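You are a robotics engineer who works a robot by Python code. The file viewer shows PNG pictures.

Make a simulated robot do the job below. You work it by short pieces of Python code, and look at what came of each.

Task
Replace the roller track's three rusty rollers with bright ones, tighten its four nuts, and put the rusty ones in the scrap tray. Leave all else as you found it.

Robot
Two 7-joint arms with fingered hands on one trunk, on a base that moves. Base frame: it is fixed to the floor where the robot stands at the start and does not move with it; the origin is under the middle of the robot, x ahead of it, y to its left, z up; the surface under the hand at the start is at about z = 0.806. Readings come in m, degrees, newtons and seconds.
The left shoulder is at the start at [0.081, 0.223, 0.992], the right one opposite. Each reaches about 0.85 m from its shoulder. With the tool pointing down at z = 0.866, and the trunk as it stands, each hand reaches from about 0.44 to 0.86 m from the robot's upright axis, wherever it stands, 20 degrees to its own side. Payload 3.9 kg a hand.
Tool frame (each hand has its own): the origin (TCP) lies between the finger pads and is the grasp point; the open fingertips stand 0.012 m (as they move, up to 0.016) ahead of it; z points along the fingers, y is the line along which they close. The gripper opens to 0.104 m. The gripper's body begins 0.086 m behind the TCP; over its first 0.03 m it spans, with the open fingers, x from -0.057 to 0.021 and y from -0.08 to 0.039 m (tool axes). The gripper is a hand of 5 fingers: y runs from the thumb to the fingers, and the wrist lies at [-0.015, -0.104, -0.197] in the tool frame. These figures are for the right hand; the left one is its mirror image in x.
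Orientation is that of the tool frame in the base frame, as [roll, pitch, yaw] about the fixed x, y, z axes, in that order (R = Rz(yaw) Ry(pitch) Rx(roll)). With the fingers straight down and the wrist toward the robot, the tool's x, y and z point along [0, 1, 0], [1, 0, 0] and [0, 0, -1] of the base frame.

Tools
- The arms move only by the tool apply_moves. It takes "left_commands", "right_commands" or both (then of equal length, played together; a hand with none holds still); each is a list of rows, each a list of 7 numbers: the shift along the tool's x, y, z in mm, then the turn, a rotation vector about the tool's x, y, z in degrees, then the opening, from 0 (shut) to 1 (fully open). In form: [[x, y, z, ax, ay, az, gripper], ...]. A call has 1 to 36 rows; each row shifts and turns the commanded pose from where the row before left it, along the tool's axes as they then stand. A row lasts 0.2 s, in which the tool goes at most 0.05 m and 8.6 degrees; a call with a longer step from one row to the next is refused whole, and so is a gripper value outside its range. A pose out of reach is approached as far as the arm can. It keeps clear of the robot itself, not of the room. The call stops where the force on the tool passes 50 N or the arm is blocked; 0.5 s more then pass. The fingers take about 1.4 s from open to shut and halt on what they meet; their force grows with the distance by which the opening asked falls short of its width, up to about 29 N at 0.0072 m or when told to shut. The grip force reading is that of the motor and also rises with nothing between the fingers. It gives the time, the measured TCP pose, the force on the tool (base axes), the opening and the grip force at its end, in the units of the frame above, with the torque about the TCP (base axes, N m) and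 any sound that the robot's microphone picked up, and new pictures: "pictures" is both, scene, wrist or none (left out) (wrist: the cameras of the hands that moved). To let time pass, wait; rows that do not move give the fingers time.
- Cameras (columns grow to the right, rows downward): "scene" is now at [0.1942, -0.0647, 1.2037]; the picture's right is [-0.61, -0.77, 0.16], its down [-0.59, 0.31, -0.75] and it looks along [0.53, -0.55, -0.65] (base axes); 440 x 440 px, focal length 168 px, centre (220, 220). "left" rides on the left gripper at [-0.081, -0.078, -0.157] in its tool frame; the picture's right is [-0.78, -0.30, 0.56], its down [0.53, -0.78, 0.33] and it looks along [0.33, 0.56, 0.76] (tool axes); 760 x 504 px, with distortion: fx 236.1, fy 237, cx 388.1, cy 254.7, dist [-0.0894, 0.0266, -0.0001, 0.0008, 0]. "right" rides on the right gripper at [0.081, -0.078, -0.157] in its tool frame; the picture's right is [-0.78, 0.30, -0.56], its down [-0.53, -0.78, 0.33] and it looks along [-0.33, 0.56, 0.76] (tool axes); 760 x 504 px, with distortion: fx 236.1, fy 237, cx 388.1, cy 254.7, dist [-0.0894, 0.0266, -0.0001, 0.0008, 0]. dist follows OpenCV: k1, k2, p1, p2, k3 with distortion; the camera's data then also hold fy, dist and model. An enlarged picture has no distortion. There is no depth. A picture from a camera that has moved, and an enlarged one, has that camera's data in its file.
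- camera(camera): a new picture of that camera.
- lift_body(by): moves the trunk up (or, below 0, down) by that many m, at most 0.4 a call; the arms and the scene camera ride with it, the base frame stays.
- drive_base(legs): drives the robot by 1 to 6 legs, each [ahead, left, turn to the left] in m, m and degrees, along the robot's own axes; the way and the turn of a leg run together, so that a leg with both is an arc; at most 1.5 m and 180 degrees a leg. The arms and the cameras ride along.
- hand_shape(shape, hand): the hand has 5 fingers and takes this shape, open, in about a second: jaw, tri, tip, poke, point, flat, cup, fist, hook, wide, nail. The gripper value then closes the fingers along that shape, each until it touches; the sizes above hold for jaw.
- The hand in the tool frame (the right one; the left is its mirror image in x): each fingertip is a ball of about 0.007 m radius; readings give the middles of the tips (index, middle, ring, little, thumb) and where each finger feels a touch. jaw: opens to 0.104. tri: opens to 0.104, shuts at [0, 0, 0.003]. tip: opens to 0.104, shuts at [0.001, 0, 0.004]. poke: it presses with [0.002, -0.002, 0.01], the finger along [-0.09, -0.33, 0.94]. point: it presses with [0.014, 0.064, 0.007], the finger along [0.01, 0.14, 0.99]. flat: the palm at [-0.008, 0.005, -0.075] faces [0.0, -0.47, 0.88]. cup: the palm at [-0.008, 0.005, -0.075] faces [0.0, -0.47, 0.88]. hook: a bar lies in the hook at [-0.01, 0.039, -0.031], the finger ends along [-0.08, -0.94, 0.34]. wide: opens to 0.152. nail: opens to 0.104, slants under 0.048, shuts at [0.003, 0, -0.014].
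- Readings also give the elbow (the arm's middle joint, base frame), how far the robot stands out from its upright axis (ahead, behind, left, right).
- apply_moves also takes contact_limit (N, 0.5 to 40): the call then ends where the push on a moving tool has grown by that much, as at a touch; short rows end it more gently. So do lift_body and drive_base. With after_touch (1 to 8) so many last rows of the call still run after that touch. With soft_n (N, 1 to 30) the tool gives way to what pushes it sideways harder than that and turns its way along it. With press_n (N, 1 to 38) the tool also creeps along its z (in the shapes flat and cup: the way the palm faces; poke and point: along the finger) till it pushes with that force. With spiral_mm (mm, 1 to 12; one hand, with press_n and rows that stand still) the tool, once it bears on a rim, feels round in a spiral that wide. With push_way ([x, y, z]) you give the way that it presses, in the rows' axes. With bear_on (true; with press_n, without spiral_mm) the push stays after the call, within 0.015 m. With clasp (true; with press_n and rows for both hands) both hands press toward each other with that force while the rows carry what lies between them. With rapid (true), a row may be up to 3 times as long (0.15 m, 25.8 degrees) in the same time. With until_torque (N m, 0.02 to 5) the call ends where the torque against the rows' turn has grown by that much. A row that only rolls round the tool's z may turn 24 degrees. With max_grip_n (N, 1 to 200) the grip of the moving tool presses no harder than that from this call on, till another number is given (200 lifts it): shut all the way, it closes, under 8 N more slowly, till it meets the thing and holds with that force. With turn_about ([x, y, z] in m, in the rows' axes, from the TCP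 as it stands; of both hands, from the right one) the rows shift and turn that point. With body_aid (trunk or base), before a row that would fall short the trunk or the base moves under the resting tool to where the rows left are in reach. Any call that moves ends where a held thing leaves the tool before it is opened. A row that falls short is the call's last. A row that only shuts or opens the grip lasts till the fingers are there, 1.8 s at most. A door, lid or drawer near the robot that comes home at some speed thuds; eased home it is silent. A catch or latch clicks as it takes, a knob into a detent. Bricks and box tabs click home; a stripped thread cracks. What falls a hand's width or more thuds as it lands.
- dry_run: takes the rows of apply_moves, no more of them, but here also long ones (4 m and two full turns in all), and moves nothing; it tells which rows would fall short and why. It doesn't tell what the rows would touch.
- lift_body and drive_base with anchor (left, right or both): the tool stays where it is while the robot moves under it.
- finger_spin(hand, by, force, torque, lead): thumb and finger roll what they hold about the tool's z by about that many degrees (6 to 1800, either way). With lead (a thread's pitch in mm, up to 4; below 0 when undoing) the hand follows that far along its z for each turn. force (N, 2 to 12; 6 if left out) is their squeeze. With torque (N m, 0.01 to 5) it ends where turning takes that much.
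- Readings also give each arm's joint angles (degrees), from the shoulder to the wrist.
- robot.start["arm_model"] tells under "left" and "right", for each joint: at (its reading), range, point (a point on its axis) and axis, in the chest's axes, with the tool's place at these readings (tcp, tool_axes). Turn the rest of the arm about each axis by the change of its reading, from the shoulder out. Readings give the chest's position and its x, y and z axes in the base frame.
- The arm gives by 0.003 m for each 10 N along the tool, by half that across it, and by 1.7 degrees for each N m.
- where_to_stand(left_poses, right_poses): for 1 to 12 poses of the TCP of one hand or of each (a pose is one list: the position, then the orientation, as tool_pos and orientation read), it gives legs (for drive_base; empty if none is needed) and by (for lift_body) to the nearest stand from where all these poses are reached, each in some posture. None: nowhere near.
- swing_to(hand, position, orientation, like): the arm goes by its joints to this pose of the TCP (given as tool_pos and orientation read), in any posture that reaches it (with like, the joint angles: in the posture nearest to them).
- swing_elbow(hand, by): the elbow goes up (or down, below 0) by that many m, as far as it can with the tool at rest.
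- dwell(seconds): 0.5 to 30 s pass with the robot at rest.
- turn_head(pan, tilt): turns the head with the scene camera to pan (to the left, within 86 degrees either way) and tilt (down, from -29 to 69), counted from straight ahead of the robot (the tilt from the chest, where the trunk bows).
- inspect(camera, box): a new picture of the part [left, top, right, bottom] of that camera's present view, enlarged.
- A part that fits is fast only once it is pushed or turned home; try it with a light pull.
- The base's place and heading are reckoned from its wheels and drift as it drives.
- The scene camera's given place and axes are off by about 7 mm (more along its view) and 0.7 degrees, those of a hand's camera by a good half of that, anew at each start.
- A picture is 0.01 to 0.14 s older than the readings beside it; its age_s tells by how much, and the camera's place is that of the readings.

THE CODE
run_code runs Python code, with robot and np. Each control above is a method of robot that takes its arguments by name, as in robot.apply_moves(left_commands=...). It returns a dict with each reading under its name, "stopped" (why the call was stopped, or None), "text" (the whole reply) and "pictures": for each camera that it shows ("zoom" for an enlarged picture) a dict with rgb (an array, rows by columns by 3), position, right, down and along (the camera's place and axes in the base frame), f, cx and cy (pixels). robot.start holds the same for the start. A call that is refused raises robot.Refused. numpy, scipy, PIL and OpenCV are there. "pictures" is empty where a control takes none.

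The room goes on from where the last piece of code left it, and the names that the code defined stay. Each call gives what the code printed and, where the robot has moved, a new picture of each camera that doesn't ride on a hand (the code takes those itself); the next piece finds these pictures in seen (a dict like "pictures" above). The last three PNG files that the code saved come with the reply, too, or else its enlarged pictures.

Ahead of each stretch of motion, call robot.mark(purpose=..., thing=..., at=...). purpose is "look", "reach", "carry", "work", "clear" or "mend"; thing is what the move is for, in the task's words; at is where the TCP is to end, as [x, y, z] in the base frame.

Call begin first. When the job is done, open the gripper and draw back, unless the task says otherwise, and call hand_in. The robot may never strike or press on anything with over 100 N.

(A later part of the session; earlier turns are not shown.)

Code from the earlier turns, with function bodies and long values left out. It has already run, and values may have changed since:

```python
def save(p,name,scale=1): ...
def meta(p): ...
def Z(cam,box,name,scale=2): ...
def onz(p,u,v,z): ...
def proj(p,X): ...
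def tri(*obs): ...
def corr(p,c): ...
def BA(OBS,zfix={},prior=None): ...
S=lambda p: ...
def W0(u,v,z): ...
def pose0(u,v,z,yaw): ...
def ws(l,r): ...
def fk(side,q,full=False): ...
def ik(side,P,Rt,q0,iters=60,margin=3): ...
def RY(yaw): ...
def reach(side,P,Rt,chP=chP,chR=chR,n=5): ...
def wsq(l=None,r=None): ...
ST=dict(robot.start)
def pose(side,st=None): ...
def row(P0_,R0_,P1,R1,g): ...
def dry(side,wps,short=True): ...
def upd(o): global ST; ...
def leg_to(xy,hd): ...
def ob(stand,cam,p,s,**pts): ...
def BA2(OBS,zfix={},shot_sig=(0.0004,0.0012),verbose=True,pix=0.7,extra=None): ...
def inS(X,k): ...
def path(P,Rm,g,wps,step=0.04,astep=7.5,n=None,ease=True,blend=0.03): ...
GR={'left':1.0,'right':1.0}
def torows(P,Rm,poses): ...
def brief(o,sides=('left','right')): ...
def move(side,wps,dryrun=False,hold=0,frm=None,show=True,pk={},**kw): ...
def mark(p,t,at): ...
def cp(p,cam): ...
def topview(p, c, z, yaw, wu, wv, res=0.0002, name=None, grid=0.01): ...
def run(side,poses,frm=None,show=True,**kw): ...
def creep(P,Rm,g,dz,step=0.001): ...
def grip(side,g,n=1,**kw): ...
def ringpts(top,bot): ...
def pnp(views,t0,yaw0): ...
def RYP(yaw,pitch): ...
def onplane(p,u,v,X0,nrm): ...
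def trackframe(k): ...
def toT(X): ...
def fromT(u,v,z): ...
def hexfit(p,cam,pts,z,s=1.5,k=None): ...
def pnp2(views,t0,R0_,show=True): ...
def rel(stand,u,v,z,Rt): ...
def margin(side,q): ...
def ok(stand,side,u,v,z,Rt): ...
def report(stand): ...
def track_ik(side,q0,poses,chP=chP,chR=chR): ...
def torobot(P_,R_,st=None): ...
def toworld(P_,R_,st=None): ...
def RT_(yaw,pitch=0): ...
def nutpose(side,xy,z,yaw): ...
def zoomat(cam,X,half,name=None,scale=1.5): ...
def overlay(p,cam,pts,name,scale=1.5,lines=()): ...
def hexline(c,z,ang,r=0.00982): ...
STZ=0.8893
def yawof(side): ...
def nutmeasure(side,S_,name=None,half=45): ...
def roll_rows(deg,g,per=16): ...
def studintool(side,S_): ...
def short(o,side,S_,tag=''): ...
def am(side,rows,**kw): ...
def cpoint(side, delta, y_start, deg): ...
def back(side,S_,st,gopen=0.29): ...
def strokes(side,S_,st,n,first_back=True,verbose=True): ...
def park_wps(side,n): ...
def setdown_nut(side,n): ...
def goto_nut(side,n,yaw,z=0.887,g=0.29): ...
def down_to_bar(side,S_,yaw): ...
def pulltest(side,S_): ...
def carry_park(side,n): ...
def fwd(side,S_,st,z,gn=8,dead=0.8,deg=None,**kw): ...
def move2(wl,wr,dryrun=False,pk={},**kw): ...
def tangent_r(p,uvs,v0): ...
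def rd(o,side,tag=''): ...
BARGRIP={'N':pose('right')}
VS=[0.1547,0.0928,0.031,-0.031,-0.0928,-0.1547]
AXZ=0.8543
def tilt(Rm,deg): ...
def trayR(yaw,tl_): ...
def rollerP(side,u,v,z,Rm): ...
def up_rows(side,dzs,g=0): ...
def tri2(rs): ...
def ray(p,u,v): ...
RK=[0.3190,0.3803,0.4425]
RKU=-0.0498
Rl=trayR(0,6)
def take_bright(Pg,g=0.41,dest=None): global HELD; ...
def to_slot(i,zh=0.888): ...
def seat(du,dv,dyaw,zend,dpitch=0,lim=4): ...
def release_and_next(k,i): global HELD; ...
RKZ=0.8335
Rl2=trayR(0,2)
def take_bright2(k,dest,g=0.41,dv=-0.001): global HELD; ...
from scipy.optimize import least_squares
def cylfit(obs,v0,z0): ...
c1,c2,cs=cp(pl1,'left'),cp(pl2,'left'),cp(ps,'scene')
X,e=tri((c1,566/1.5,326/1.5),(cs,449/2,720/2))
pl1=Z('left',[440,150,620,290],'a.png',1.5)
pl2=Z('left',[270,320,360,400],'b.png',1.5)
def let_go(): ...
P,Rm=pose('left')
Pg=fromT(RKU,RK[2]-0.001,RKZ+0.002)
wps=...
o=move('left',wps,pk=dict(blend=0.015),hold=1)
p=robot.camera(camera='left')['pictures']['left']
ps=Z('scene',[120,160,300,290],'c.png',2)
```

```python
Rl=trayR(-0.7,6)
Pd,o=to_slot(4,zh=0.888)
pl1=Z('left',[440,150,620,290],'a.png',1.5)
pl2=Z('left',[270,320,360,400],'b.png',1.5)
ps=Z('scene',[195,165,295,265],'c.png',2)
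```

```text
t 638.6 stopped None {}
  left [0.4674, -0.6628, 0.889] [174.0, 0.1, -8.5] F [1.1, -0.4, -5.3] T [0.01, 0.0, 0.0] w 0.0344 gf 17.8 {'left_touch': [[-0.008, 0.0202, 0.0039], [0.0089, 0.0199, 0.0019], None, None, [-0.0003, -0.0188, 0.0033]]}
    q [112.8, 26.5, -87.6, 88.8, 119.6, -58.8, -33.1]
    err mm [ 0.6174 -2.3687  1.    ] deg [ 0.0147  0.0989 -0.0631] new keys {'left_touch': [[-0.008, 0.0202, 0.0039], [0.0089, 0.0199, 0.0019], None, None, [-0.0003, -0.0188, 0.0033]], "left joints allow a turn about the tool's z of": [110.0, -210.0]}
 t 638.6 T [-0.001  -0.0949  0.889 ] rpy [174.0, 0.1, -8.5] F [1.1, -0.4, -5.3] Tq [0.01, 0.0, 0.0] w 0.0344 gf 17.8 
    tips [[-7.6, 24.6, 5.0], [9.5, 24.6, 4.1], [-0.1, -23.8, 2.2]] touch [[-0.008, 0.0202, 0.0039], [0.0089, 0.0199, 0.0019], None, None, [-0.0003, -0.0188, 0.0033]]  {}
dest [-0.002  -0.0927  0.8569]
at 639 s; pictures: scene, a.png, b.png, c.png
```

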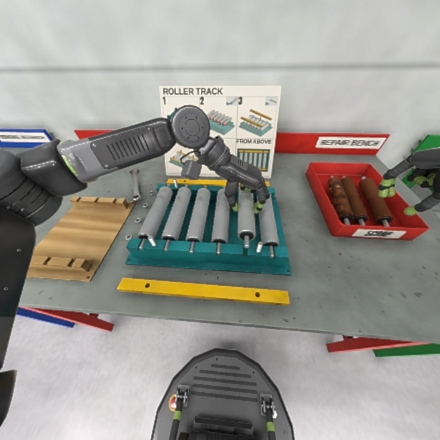

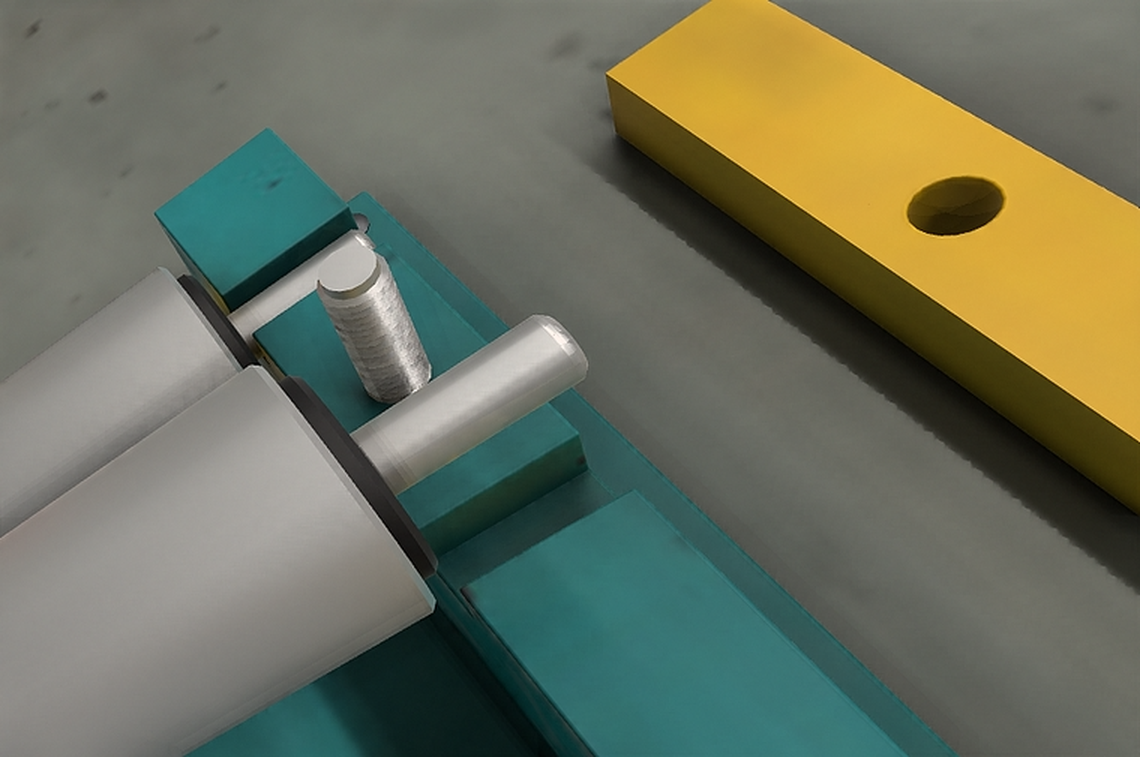

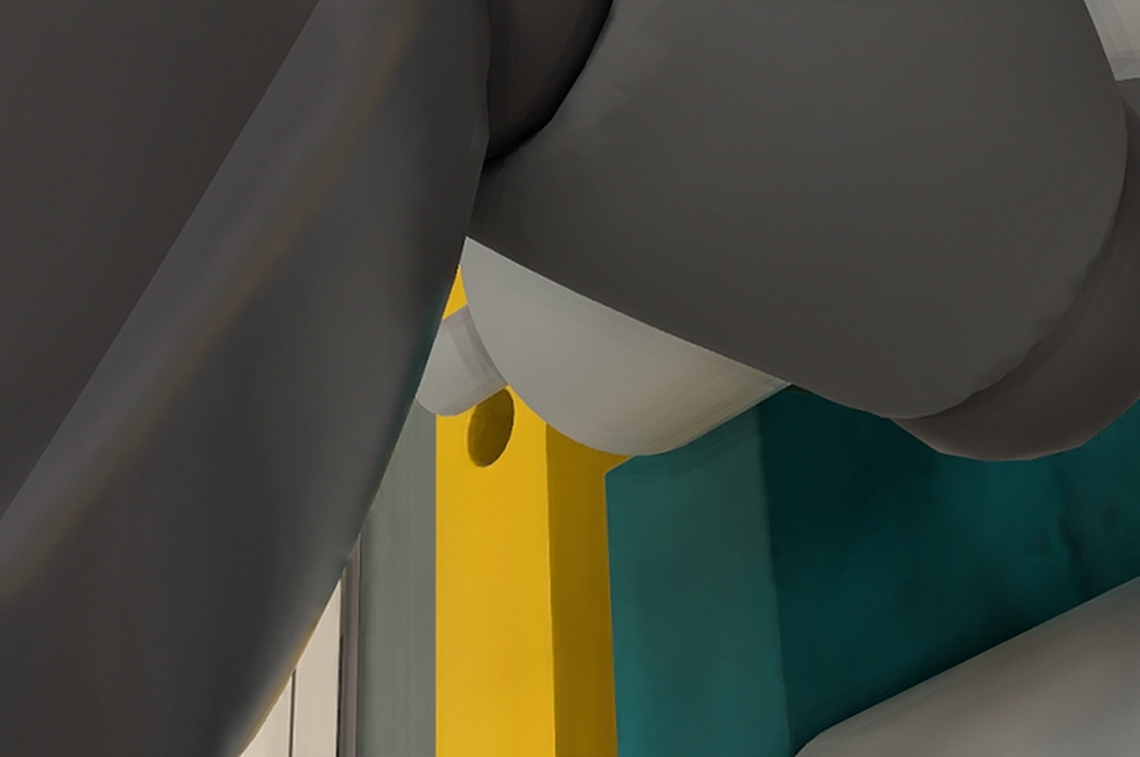

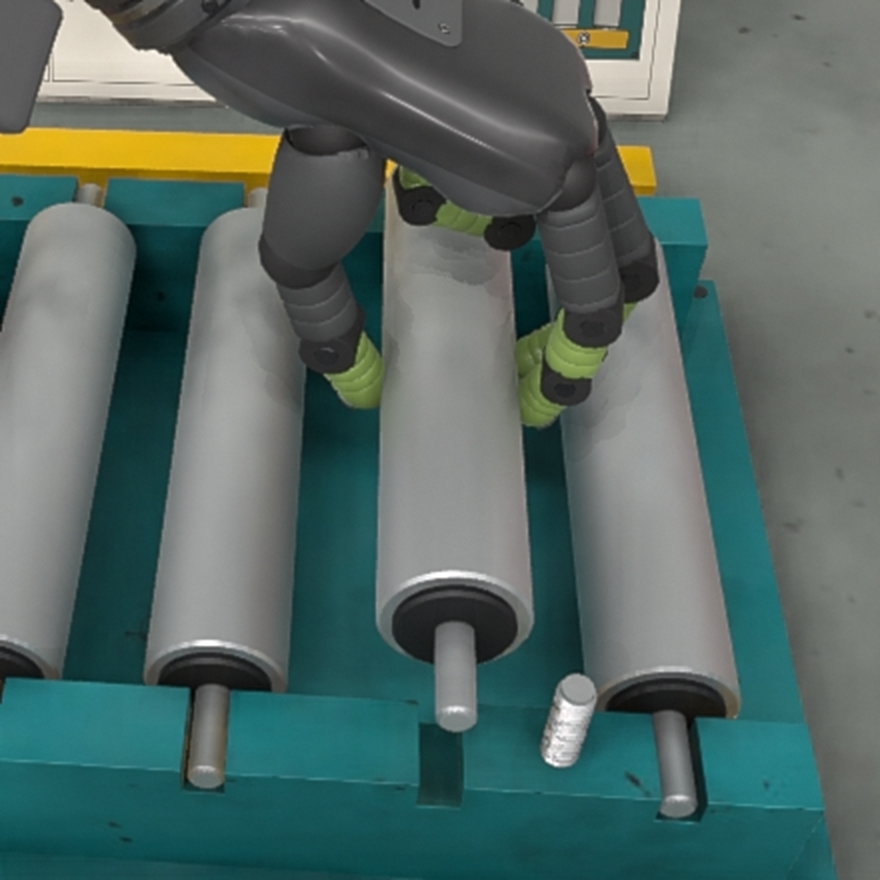

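```python
c1,c2,cs=cp(pl1,'left'),cp(pl2,'left'),cp(ps,'scene')
print(cylfit([(cs,2,[(376,600),(380,420),(386,210),(533,600),(522,430),(510,256)]),(c1,1.5,[(0,538),(246,367),(184,755),(433,613)]),(c2,1.5,[(675,447),(790,385)])],-0.093,0.886))
X,e=tri((c1,562/1.5,346/1.5),(cs,457/2,718/2)); print('near tip',toT(X),e, toT(onz(c1,562/1.5,346/1.5,X[2])), toT(onz(cs,457/2,718/2,X[2])))
print('slot L',[toT(onz(c1,u/1.5,v/1.5,0.8603)) for u,v in[(579,434),(636,490),(461,589)]],'far',toT(onz(c2,606/1.5,473/1.5,0.8603)))
print('slot S',[toT(onz(cs,u/2,v/2,0.8603)) for u,v in[(416,786),(464,789)]], 'far slot4',[toT(onz(cs,u/2,v/2,0.8603)) for u,v in[(78,178),(108,180)]])
```

```text
(array([-0.0949,  0.8875, -0.0972,  0.8812,  0.0202]), array([-0. ,  0.1, -0.1,  0.1,  0.1, -0.2, -0. ,  0.1, -0. ,  0.1, -0.2,  0.2, -0. ]))
near tip [-0.1204 -0.0942  0.8895] [0.7, 0.7] [-0.1207 -0.0935  0.8895] [-0.1199 -0.0948  0.8895]
slot L [array([-0.1216, -0.0979,  0.8603]), array([-0.1216, -0.0861,  0.8603]), array([-0.0964, -0.0863,  0.8603])] far [ 0.1222 -0.0865  0.8603]
slot S [array([-0.1228, -0.0872,  0.8603]), array([-0.1229, -0.0995,  0.8603])] far slot4 [array([0.1212, 0.0354, 0.8603]), array([0.1206, 0.0242, 0.8603])]
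at 639 s; pictures: none, as the robot has not moved
```

```python
o=seat(-0.0007,0.0031,0.5,0.8545,dpitch=-1.5,lim=5.5)
pl1=Z('left',[440,150,620,290],'a.png',1.5)
pl2=Z('left',[270,320,360,400],'b.png',1.5)
ps=Z('scene',[195,165,295,265],'c.png',2)
```

```text
t 641.9 stopped None {}
  left [0.4666, -0.6589, 0.857] [173.9, -1.4, -8.0] F [1.1, -0.5, -0.6] T [0.04, 0.05, 0.04] w 0.0334 gf 18.3 {'left_touch': [[-0.0089, 0.0196, 0.0044], [0.009, 0.0199, 0.0032], None, None, [0.0003, -0.0187, 0.0034]]}
    q [111.2, 28.1, -90.2, 92.3, 116.7, -54.1, -33.0]
    err mm [-0.5237  0.734   2.5   ] deg [-0.1058  0.0149 -0.0025] {'left_touch': [[-0.0089, 0.0196, 0.0044], [0.009, 0.0199, 0.0032], None, None, [0.0003, -0.0187, 0.0034]], "left joints allow a turn about the tool's z of": [130.0, -210.0]}
    tips [[-0.0092, 0.0254, 0.0041], [0.0095, 0.0246, 0.0041], [0.0247, -0.0033, -0.0653], [0.0371, -0.0053, -0.0701], [-0.0001, -0.0238, 0.0022]]
 t 641.9 T [-0.0023 -0.0912  0.857 ] rpy [173.9, -1.4, -8.0] F [1.1, -0.5, -0.6] Tq [0.04, 0.05, 0.04] w 0.0334 gf 18.3 
    tips [[-9.2, 25.4, 4.1], [9.5, 24.6, 4.1], [-0.1, -23.8, 2.2]] touch [[-0.0089, 0.0196, 0.0044], [0.009, 0.0199, 0.0032], None, None, [0.0003, -0.0187, 0.0034]]  {}
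at 642 s; pictures: scene, a.png, b.png, c.png
```

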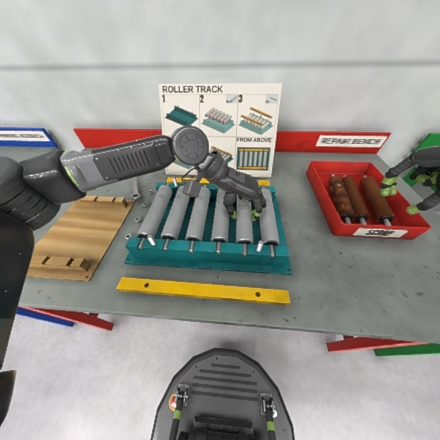

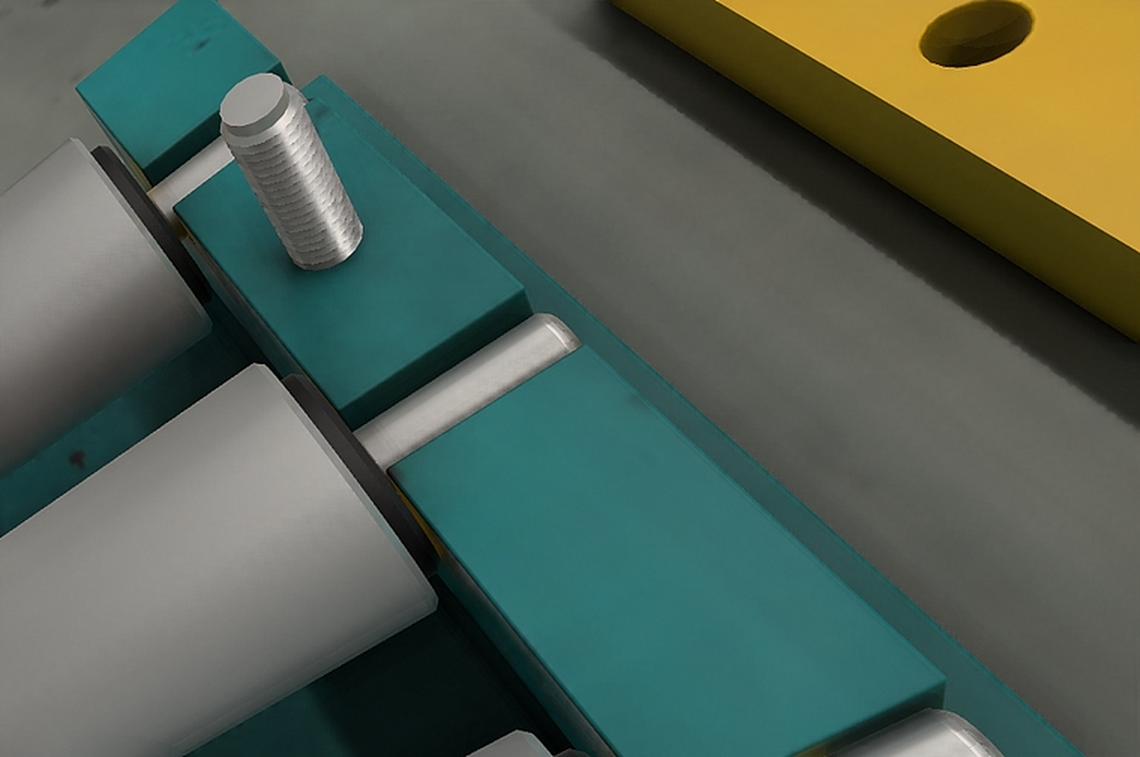

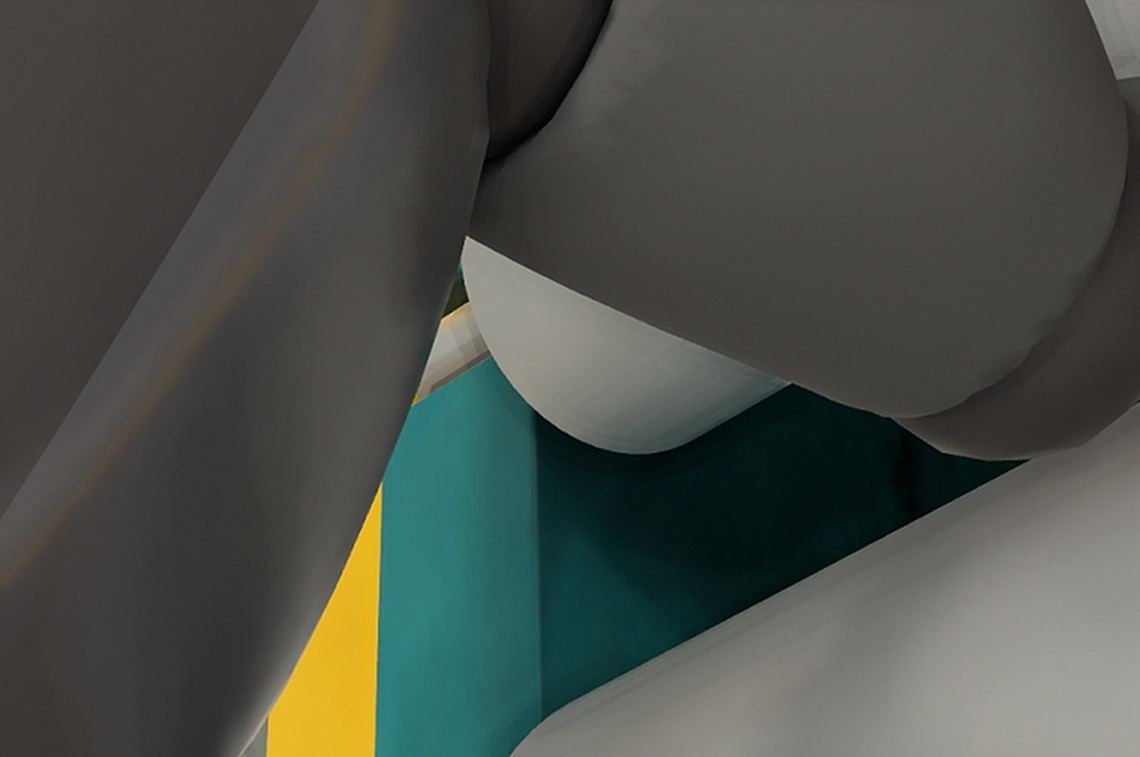

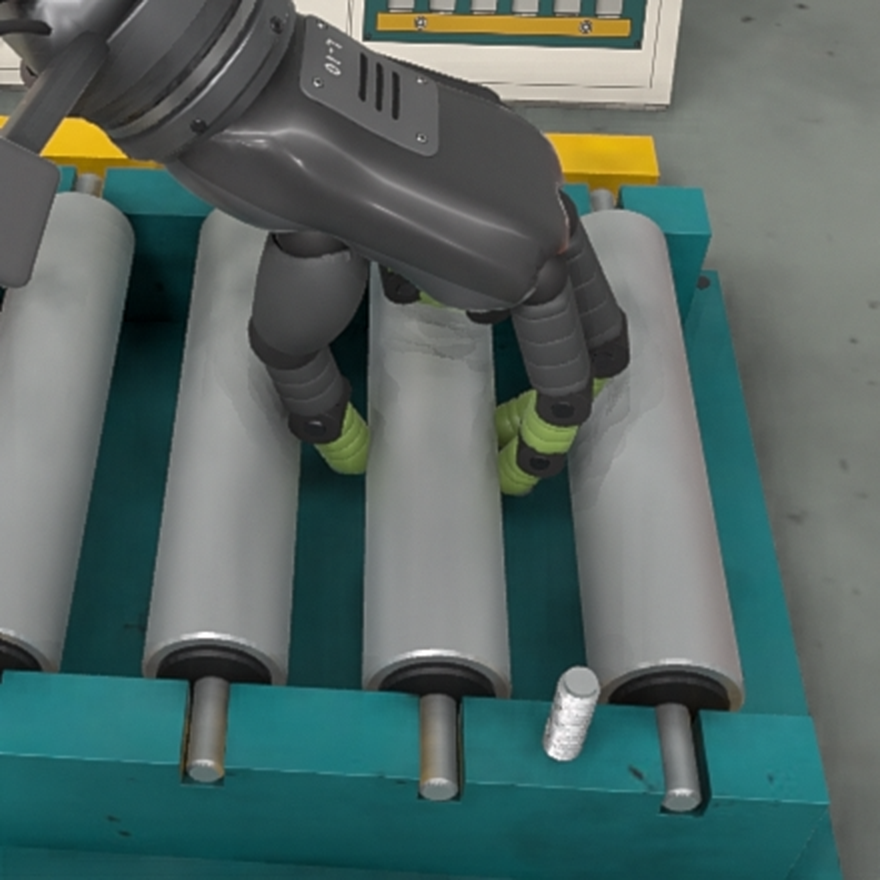

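```python
o=let_go()
for k,v_ in BARGRIP.items(): print(k,toT(v_[0]) if not isinstance(v_,dict) else {a:(toT(b) if a=='P' else '') for a,b in v_.items()})
P,Rm=pose('left')
wl=[(P+[0,0,0.02],Rm,0.39),(P+[0,0,0.06],trayR(3,3),0.39),(fromT(-0.02,0.10,0.95),RT_(30),0.39),(fromT(-0.05,0.28,0.95),RT_(60),0.39)]
wr=[(fromT(0.0,-0.36,0.96),RT_(102),0.38),(fromT(0.16,-0.10,0.95),RT_(93),0.38),(fromT(0.198,0,0.92),RT_(90),0.38),(fromT(0.198,0,0.875),RT_(90),0.38)]
print(move2(wl,wr,dryrun=True,pk=dict(blend=0.02)))
print(ST['right_shape'],ST['left_shape'])
```

```text
open t 642.6 T [-0.0024 -0.0913  0.8565] rpy [173.8, -1.5, -7.9] F [0.08, -0.51, 1.89] Tq [0.05, 0.0, -0.01] w 0.0375 gf 0.1 
    tips [[-8.4, 27.8, 4.0], [9.2, 25.8, 3.8], [-0.4, -26.0, 3.1]] touch [None, [0.0076, 0.0469, -0.0029], None, None, [-0.0004, -0.043, -0.0148]]  {}
rise t 643.9 T [-0.002  -0.0921  0.8657] rpy [173.8, -1.4, -8.0] F [0.4, -0.2, 0.0] Tq [-0.03, -0.03, 0.02] w 0.0409 gf 0.1 
    tips [[-8.8, 27.5, 3.8], [8.8, 27.3, 3.2], [0.8, -27.4, 3.1]] touch None  {}
N [-0.1093 -0.0009  0.8759]
Nup [-0.1087 -0.0017  0.9182]
Npark [-0.1949 -0.0001  0.8145]
F [ 0.1092 -0.0005  0.8739]
Fup [0.1093 0.0017 0.9152]
Fpark [ 0.1986 -0.0012  0.8119]
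15 every row is in reach
left fingertips at the last pose, as now bent (base frame): [[0.484, -0.308, 0.946], [0.496, -0.294, 0.946], [0.478, -0.261, 1.007], [0.484, -0.251, 1.014], [0.447, -0.267, 0.947]]
right fingertips at the last pose, as now bent (base frame): [[0.705, -0.589, 0.873], [0.703, -0.606, 0.873], [0.667, -0.617, 0.933], [0.665, -0.628, 0.939], [0.65, -0.589, 0.874]]
True
tri tri
at 644 s; pictures: scene
```

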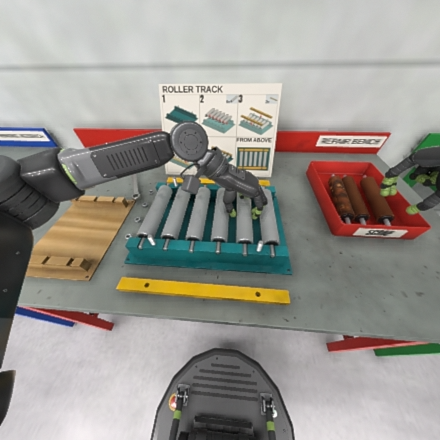

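```python
mark('reach','far clamp bar',fromT(0.1986,-0.001,0.8125))
print(move2(wl,wr,pk=dict(blend=0.02))['stopped'])
ps=Z('scene',[120,150,300,290],'c.png',2)
pr=Z('right',[120,100,620,440],'r.png',1.5)
p=robot.camera(camera='left')['pictures']['left']; save(p,'l.png',1.5)
```

```text
left T [-0.0504  0.2786  0.951 ] err [-0.6 -1.3  1. ] [0.1 0.2 0. ] F [0.8, -0.8, -0.2] w 0.0397 gf 0.0 q [133.6, 80.4, -92.6, 111.5, 102.5, -75.6, 3.4]
right T [0.1986 0.0014 0.8765] err [0.8 1.3 1.5] [0.  0.1 0. ] F [-0.1, 0.0, 0.3] w 0.0405 gf 0.0 q [109.2, -6.4, -80.5, 42.8, 58.7, -75.4, 50.8]
t 648.5 None
None
at 648 s; pictures: scene, c.png, r.png, l.png
```

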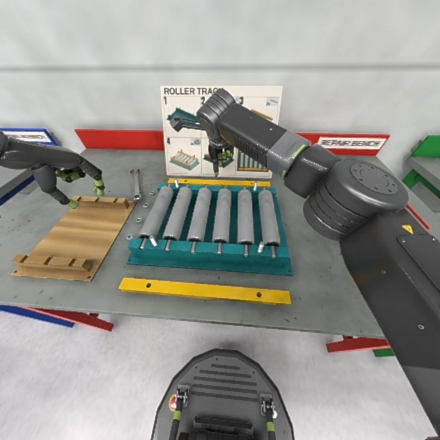

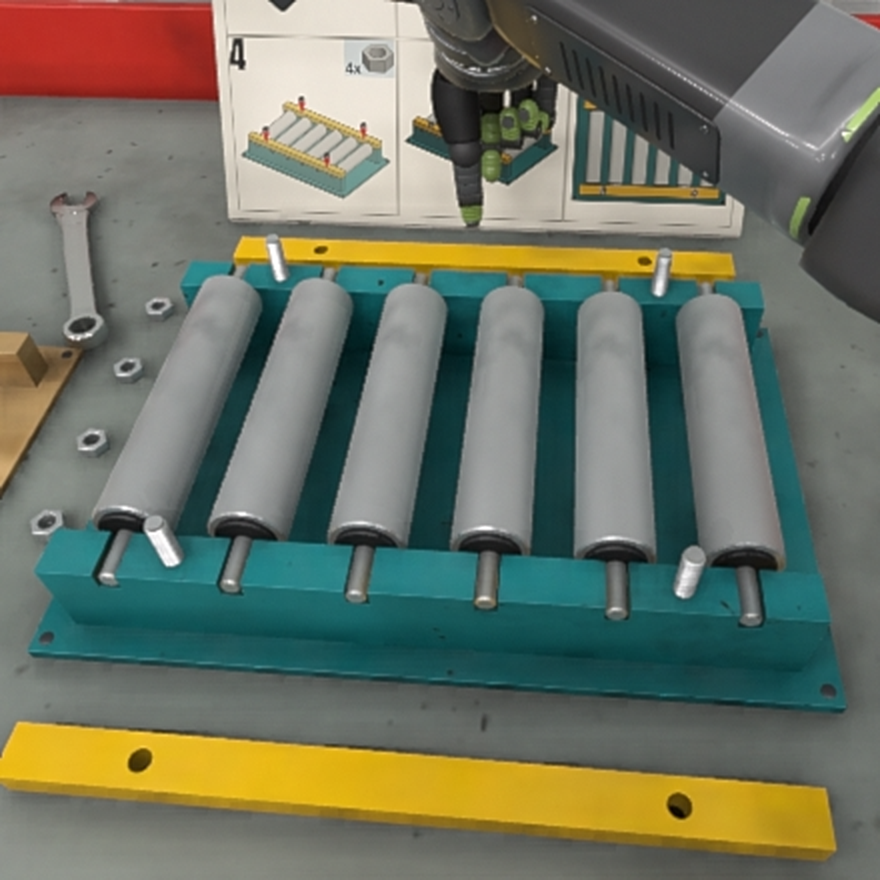

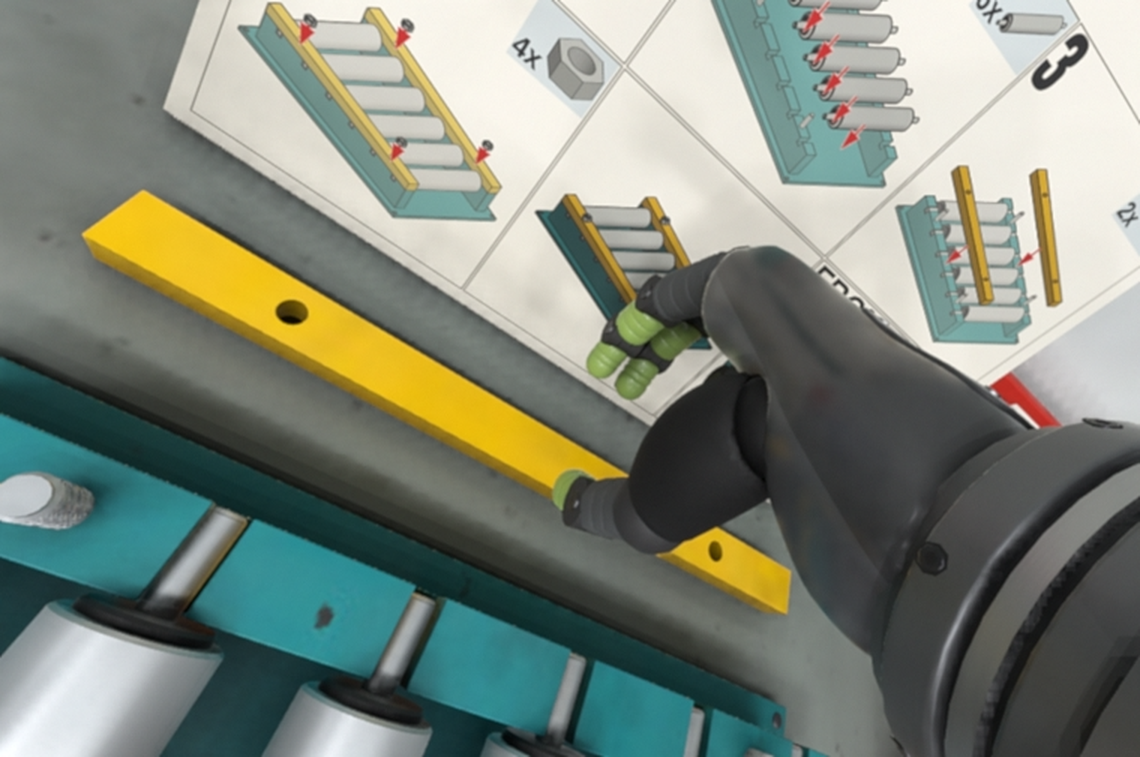

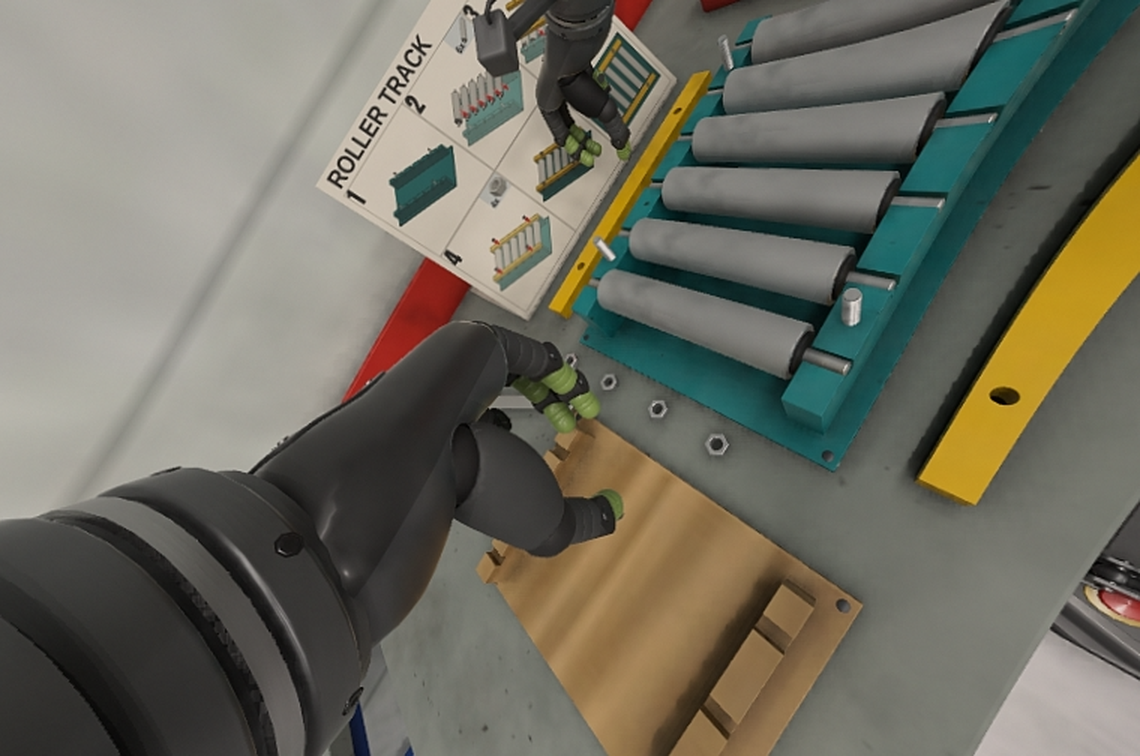

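```python
c=cp(pr,'right'); cs=cp(ps,'scene')
hL=onz(c,291/1.5,312/1.5,0.817); hR=onz(c,715/1.5,551/1.5,0.817); print(toT(hL),toT(hR),np.linalg.norm(hL-hR))
print('scene',toT(onz(cs,321/2,250/2,0.817)),toT(onz(cs,644/2,261/2,0.817)),'near bar',toT(onz(cs,140/2,760/2,0.817)),toT(onz(cs,679/2,805/2,0.817)))
print('stud',toT(onz(c,22/1.5,494/1.5,STZ)))
print(yawof(BARGRIP['Fpark'][1]),yawof(BARGRIP['Npark'][1]),yawof(BARGRIP['F'][1]),yawof(BARGRIP['N'][1]),yawof(RT_(90)))
```

```text
[0.1962 0.1229 0.817 ] [ 0.1965 -0.1239  0.817 ] 0.24684362428884185
scene [0.1965 0.1223 0.817 ] [ 0.1972 -0.1246  0.817 ] near bar [-0.1929  0.1246  0.817 ] [-0.1945 -0.1233  0.817 ]
stud [0.11   0.1233 0.8893]
Traceback (most recent call last):
  File "code133", line 5, in <module>
    print(yawof(BARGRIP['Fpark'][1]),yawof(BARGRIP['Npark'][1]),yawof(BARGRIP['F'][1]),yawof(BARGRIP['N'][1]),yawof(RT_(90)))
          ~~~~~^^^^^^^^^^^^^^^^^^^^^
  File "code55", line 3, in yawof
    def yawof(side): return (Rot.from_matrix(pose(side)[1]).as_euler('xyz',degrees=True)[2]-TAd+90)%360-90
                                             ~~~~^^^^^^
  File "code13", line 5, in pose
    return np.array(st[side+'_tool_pos'],float),Rot.from_euler('xyz',st[side+'_orientation'],degrees=True).as_matrix()
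                       ~~~~^~~~~~~~~~~~
numpy._core._exceptions._UFuncNoLoopError: ufunc 'add' did not contain a loop with signature matching types (dtype('float64'), dtype('<U9')) -> None
at 648 s; pictures: none, as the robot has not moved
```

```python
R90=RT_(90); Pg=fromT(0.1972,-0.0008,0.8118)
poses=path(*pose('right'),GR['right'],[(Pg+[0,0,0.015],R90,0.37),(Pg,R90,0.37)],step=0.008,ease=False,blend=0.004)
o=run('right',poses,contact_limit=5); rd(o,'right','down')
if not o['stopped'] and abs(pose('right')[0][2]-Pg[2])<0.0025:
    o=am('right',[[0,0,0,0,0,0,0]],max_grip_n=20); rd(o,'right','shut'); BARGRIP['F2']=pose('right')
    mark('carry','far clamp bar',fromT(0.11,0,0.8735))
    o=am('right',up_rows('right',[3,6,9],g=0),contact_limit=15); rd(o,'right','up')
pr=Z('right',[120,100,620,440],'r.png',1.5)
```

```text
t 651.4 stopped None {}
  right [0.6743, -0.5961, 0.8119] [-179.9, 0.0, 82.3] F [-0.2, 0.3, 0.7] T [0.0, 0.02, -0.02] w 0.04 gf 0.1 {}
    q [104.2, -4.1, -84.7, 47.4, 56.5, -71.2, 55.7]
    err mm [-2.2     0.1089  0.1   ] deg [0.0134 0.0991 0.0369] {"right joints allow a turn about the tool's z of": [30.0, -60.0]}
    tips [[0.008, 0.0265, 0.0047], [-0.0094, 0.0272, 0.004], [-0.0254, -0.007, -0.0563], [-0.0367, -0.0083, -0.0617], [0.0001, -0.0277, 0.0028]]
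down t 651.4 T [ 0.195  -0.001   0.8119] rpy [-179.9, 0.0, 82.3] F [-0.2, 0.3, 0.7] Tq [0.0, 0.02, -0.02] w 0.04 gf 0.1 
    tips [[8.0, 26.5, 4.7], [-9.4, 27.2, 4.0], [0.1, -27.7, 2.8]] touch None  {}
shut t 652.8 T [ 0.1953 -0.0007  0.812 ] rpy [-180.0, 0.0, 82.3] F [0.62, -0.41, -0.1] Tq [0.0, -0.04, 0.03] w 0.0221 gf 20.0 
    tips [[8.1, 17.6, 3.6], [-9.1, 17.6, 3.5], [0.3, -17.6, 3.1]] touch [[0.0072, 0.0129, 0.0037], [-0.0092, 0.0126, 0.004], None, None, [-0.0002, -0.0128, 0.0033]]  {}
up t 654.0 T [0.196  0.0001 0.8293] rpy [-179.9, 0.0, 82.3] F [-0.5, -0.5, -4.9] Tq [0.01, -0.02, -0.02] w 0.0197 gf 20.0 
    tips [[7.4, 16.5, 4.6], [-8.0, 17.7, 3.2], [1.0, -18.1, 3.3]] touch [[0.008, 0.013, 0.0045], [-0.009, 0.0127, 0.0037], None, None, [0.0013, -0.0129, 0.0032]]  {}
at 654 s; pictures: scene, r.png
```

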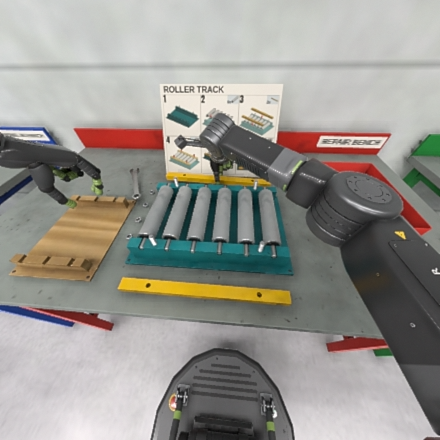

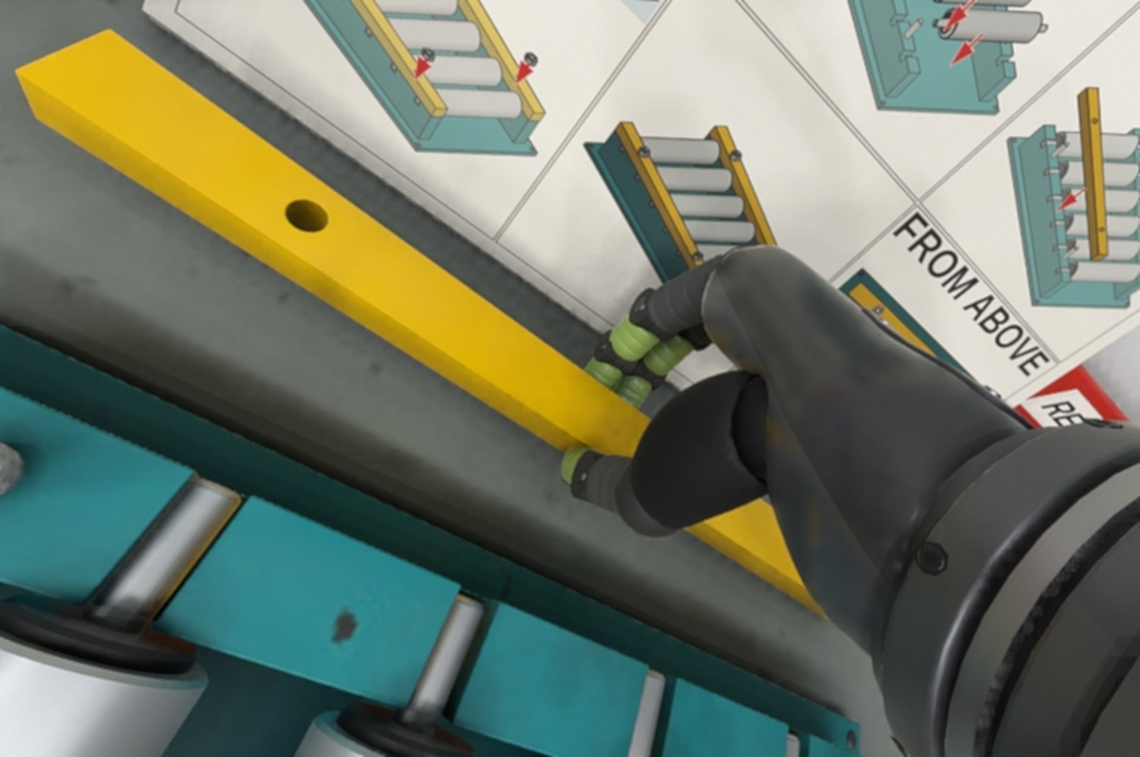

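```python
P,Rm=pose('right')
wps=[(fromT(0.19,0,0.918),R90,0),(fromT(0.1095,0,0.92),R90,0),(fromT(0.1095,0,0.907),R90,0)]
o=move('right',wps,pk=dict(step=0.025,blend=0.015),hold=2); rd(o,'right')
pr=Z('right',[150,140,330,290],'r.png',1.5)
pl=zoomat('left',fromT(0.11,0,0.89),75,'l.png')
ps=Z('scene',[160,140,280,220],'c.png',2)
```

```text
t 656.3 stopped None {}
  right [0.5892, -0.5828, 0.908] [179.7, 0.1, 82.2] F [0.9, 0.1, -4.9] T [-0.05, 0.01, 0.01] w 0.0196 gf 19.6 {'right_mean force': [0.01, -0.05, -4.36], 'right_touch': [[0.0081, 0.0128, 0.0037], [-0.0084, 0.0126, 0.0038], None, None, [0.0002, -0.0126, 0.0027]]}
    q [113.5, 4.5, -82.4, 73.9, 61.5, -86.9, 68.5]
    err mm [-0.5061  0.8096  1.    ] deg [-0.1396 -0.2837 -0.0629] new keys {'left_mean force': [-0.18, -0.06, -0.11], 'right_mean force': [0.01, -0.05, -4.36], 'right_touch': [[0.0081, 0.0128, 0.0037], [-0.0084, 0.0126, 0.0038], None, None, [0.0002, -0.0126, 0.0027]], "right joints allow a turn about the tool's z of": [60.0, -100.0]}
 t 656.3 T [0.1089 0.0007 0.908 ] rpy [179.7, 0.1, 82.2] F [0.01, -0.05, -4.36] Tq [-0.05, 0.01, 0.01] w 0.0196 gf 19.6 
    tips [[7.4, 16.5, 4.6], [-8.0, 17.7, 3.2], [1.0, -18.1, 3.3]] touch [[0.0081, 0.0128, 0.0037], [-0.0084, 0.0126, 0.0038], None, None, [0.0002, -0.0126, 0.0027]]  {}
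at 656 s; pictures: scene, r.png, l.png, c.png
```

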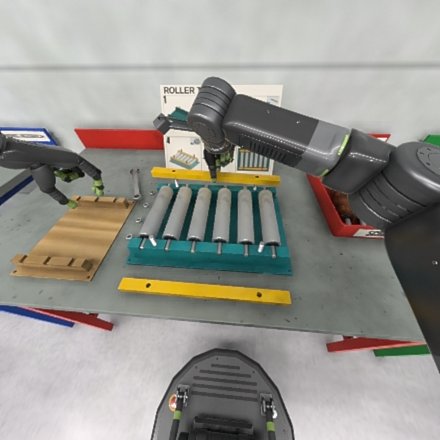

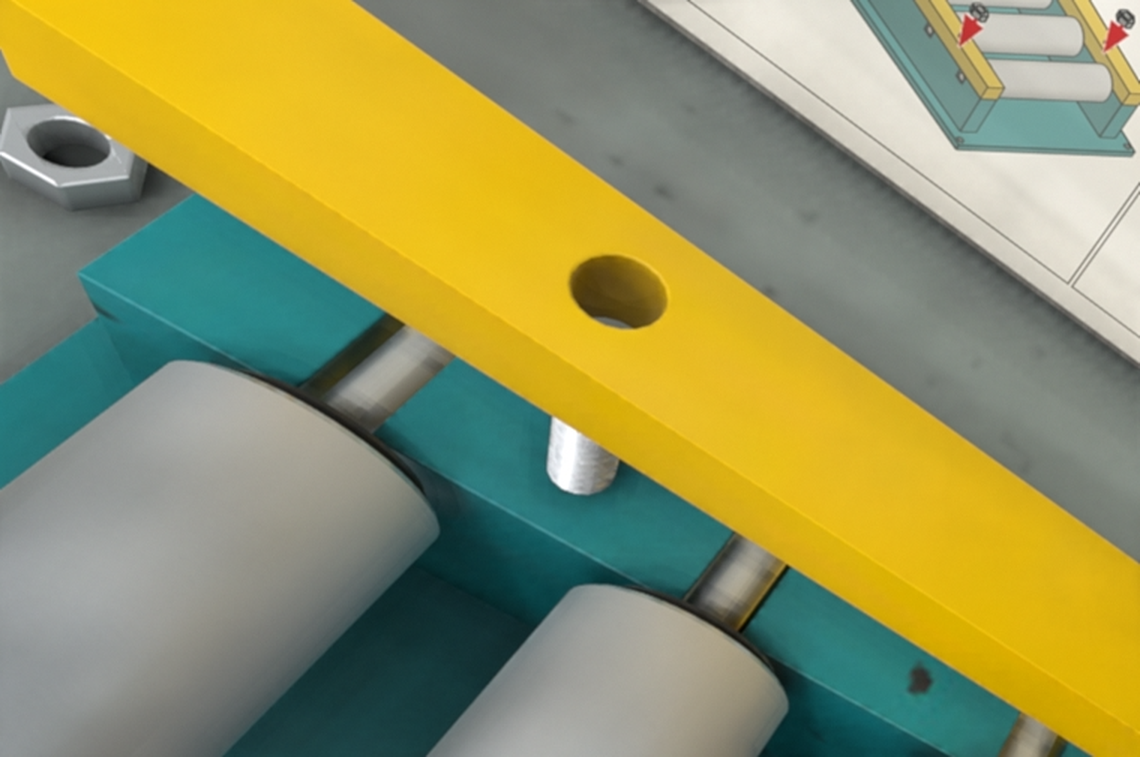

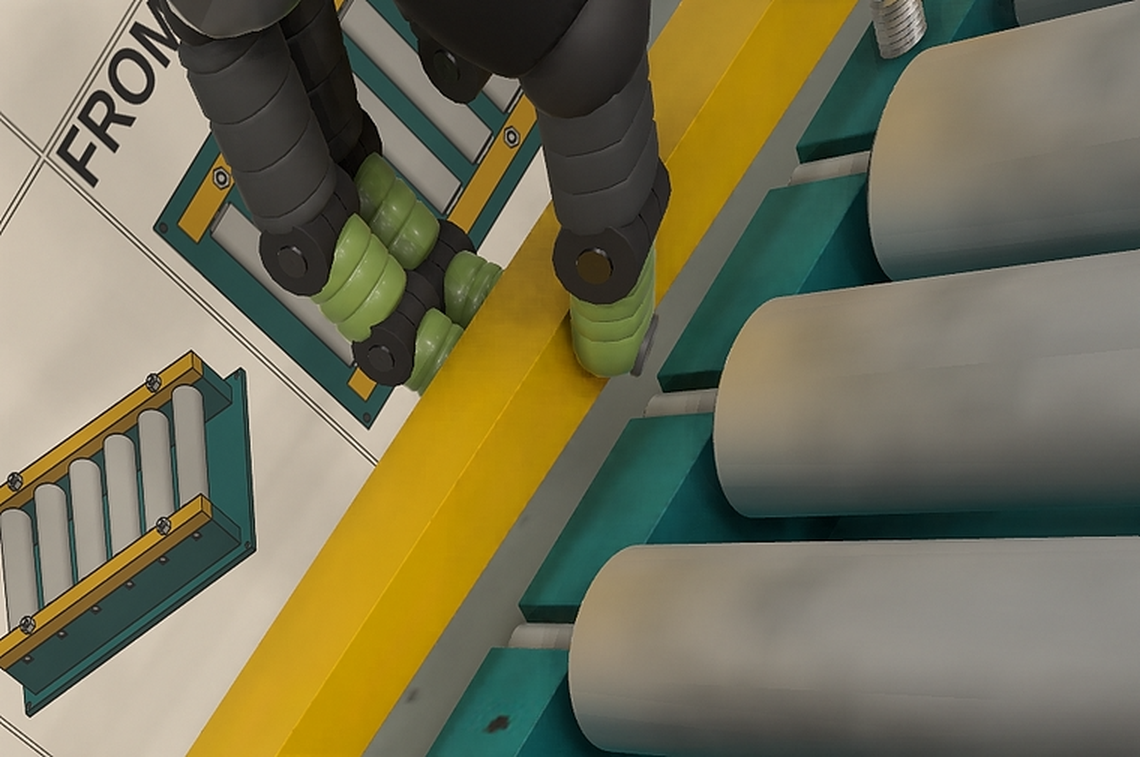

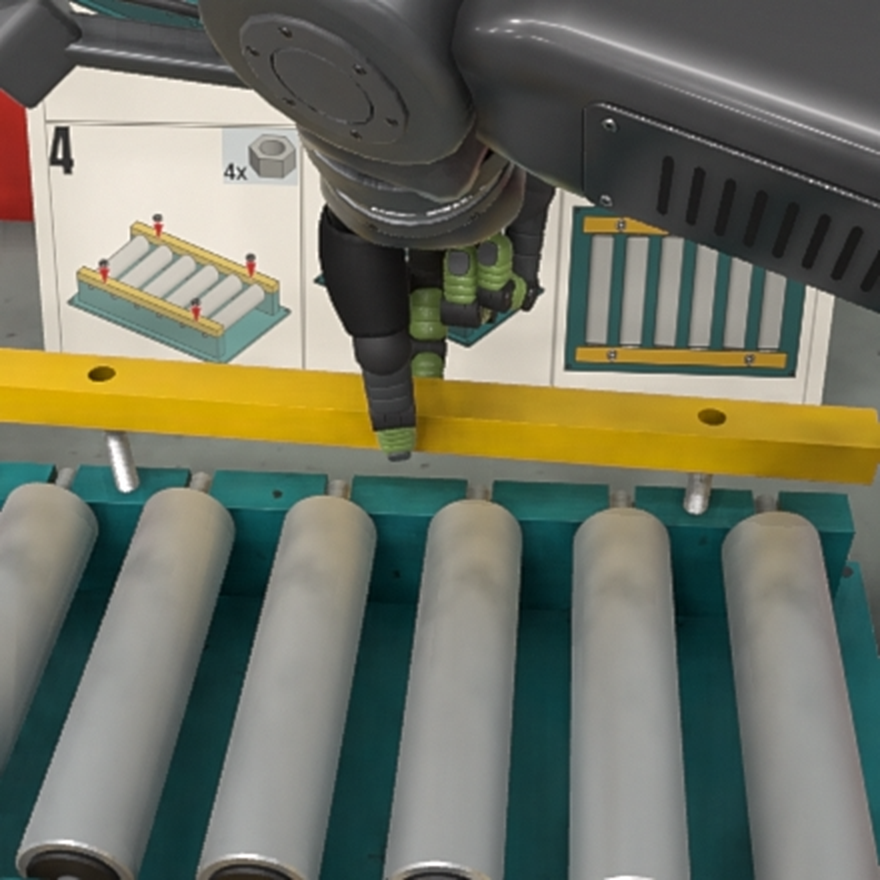

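```python
pa=zoomat('left',fromT(0.11,0.124,0.888),28,'a.png')
pb=zoomat('left',fromT(0.11,-0.124,0.888),35,'b.png')
pc=zoomat('scene',fromT(0.11,-0.124,0.888),16,'c.png')
```

```text
at 656 s; pictures: a.png, b.png, c.png
```

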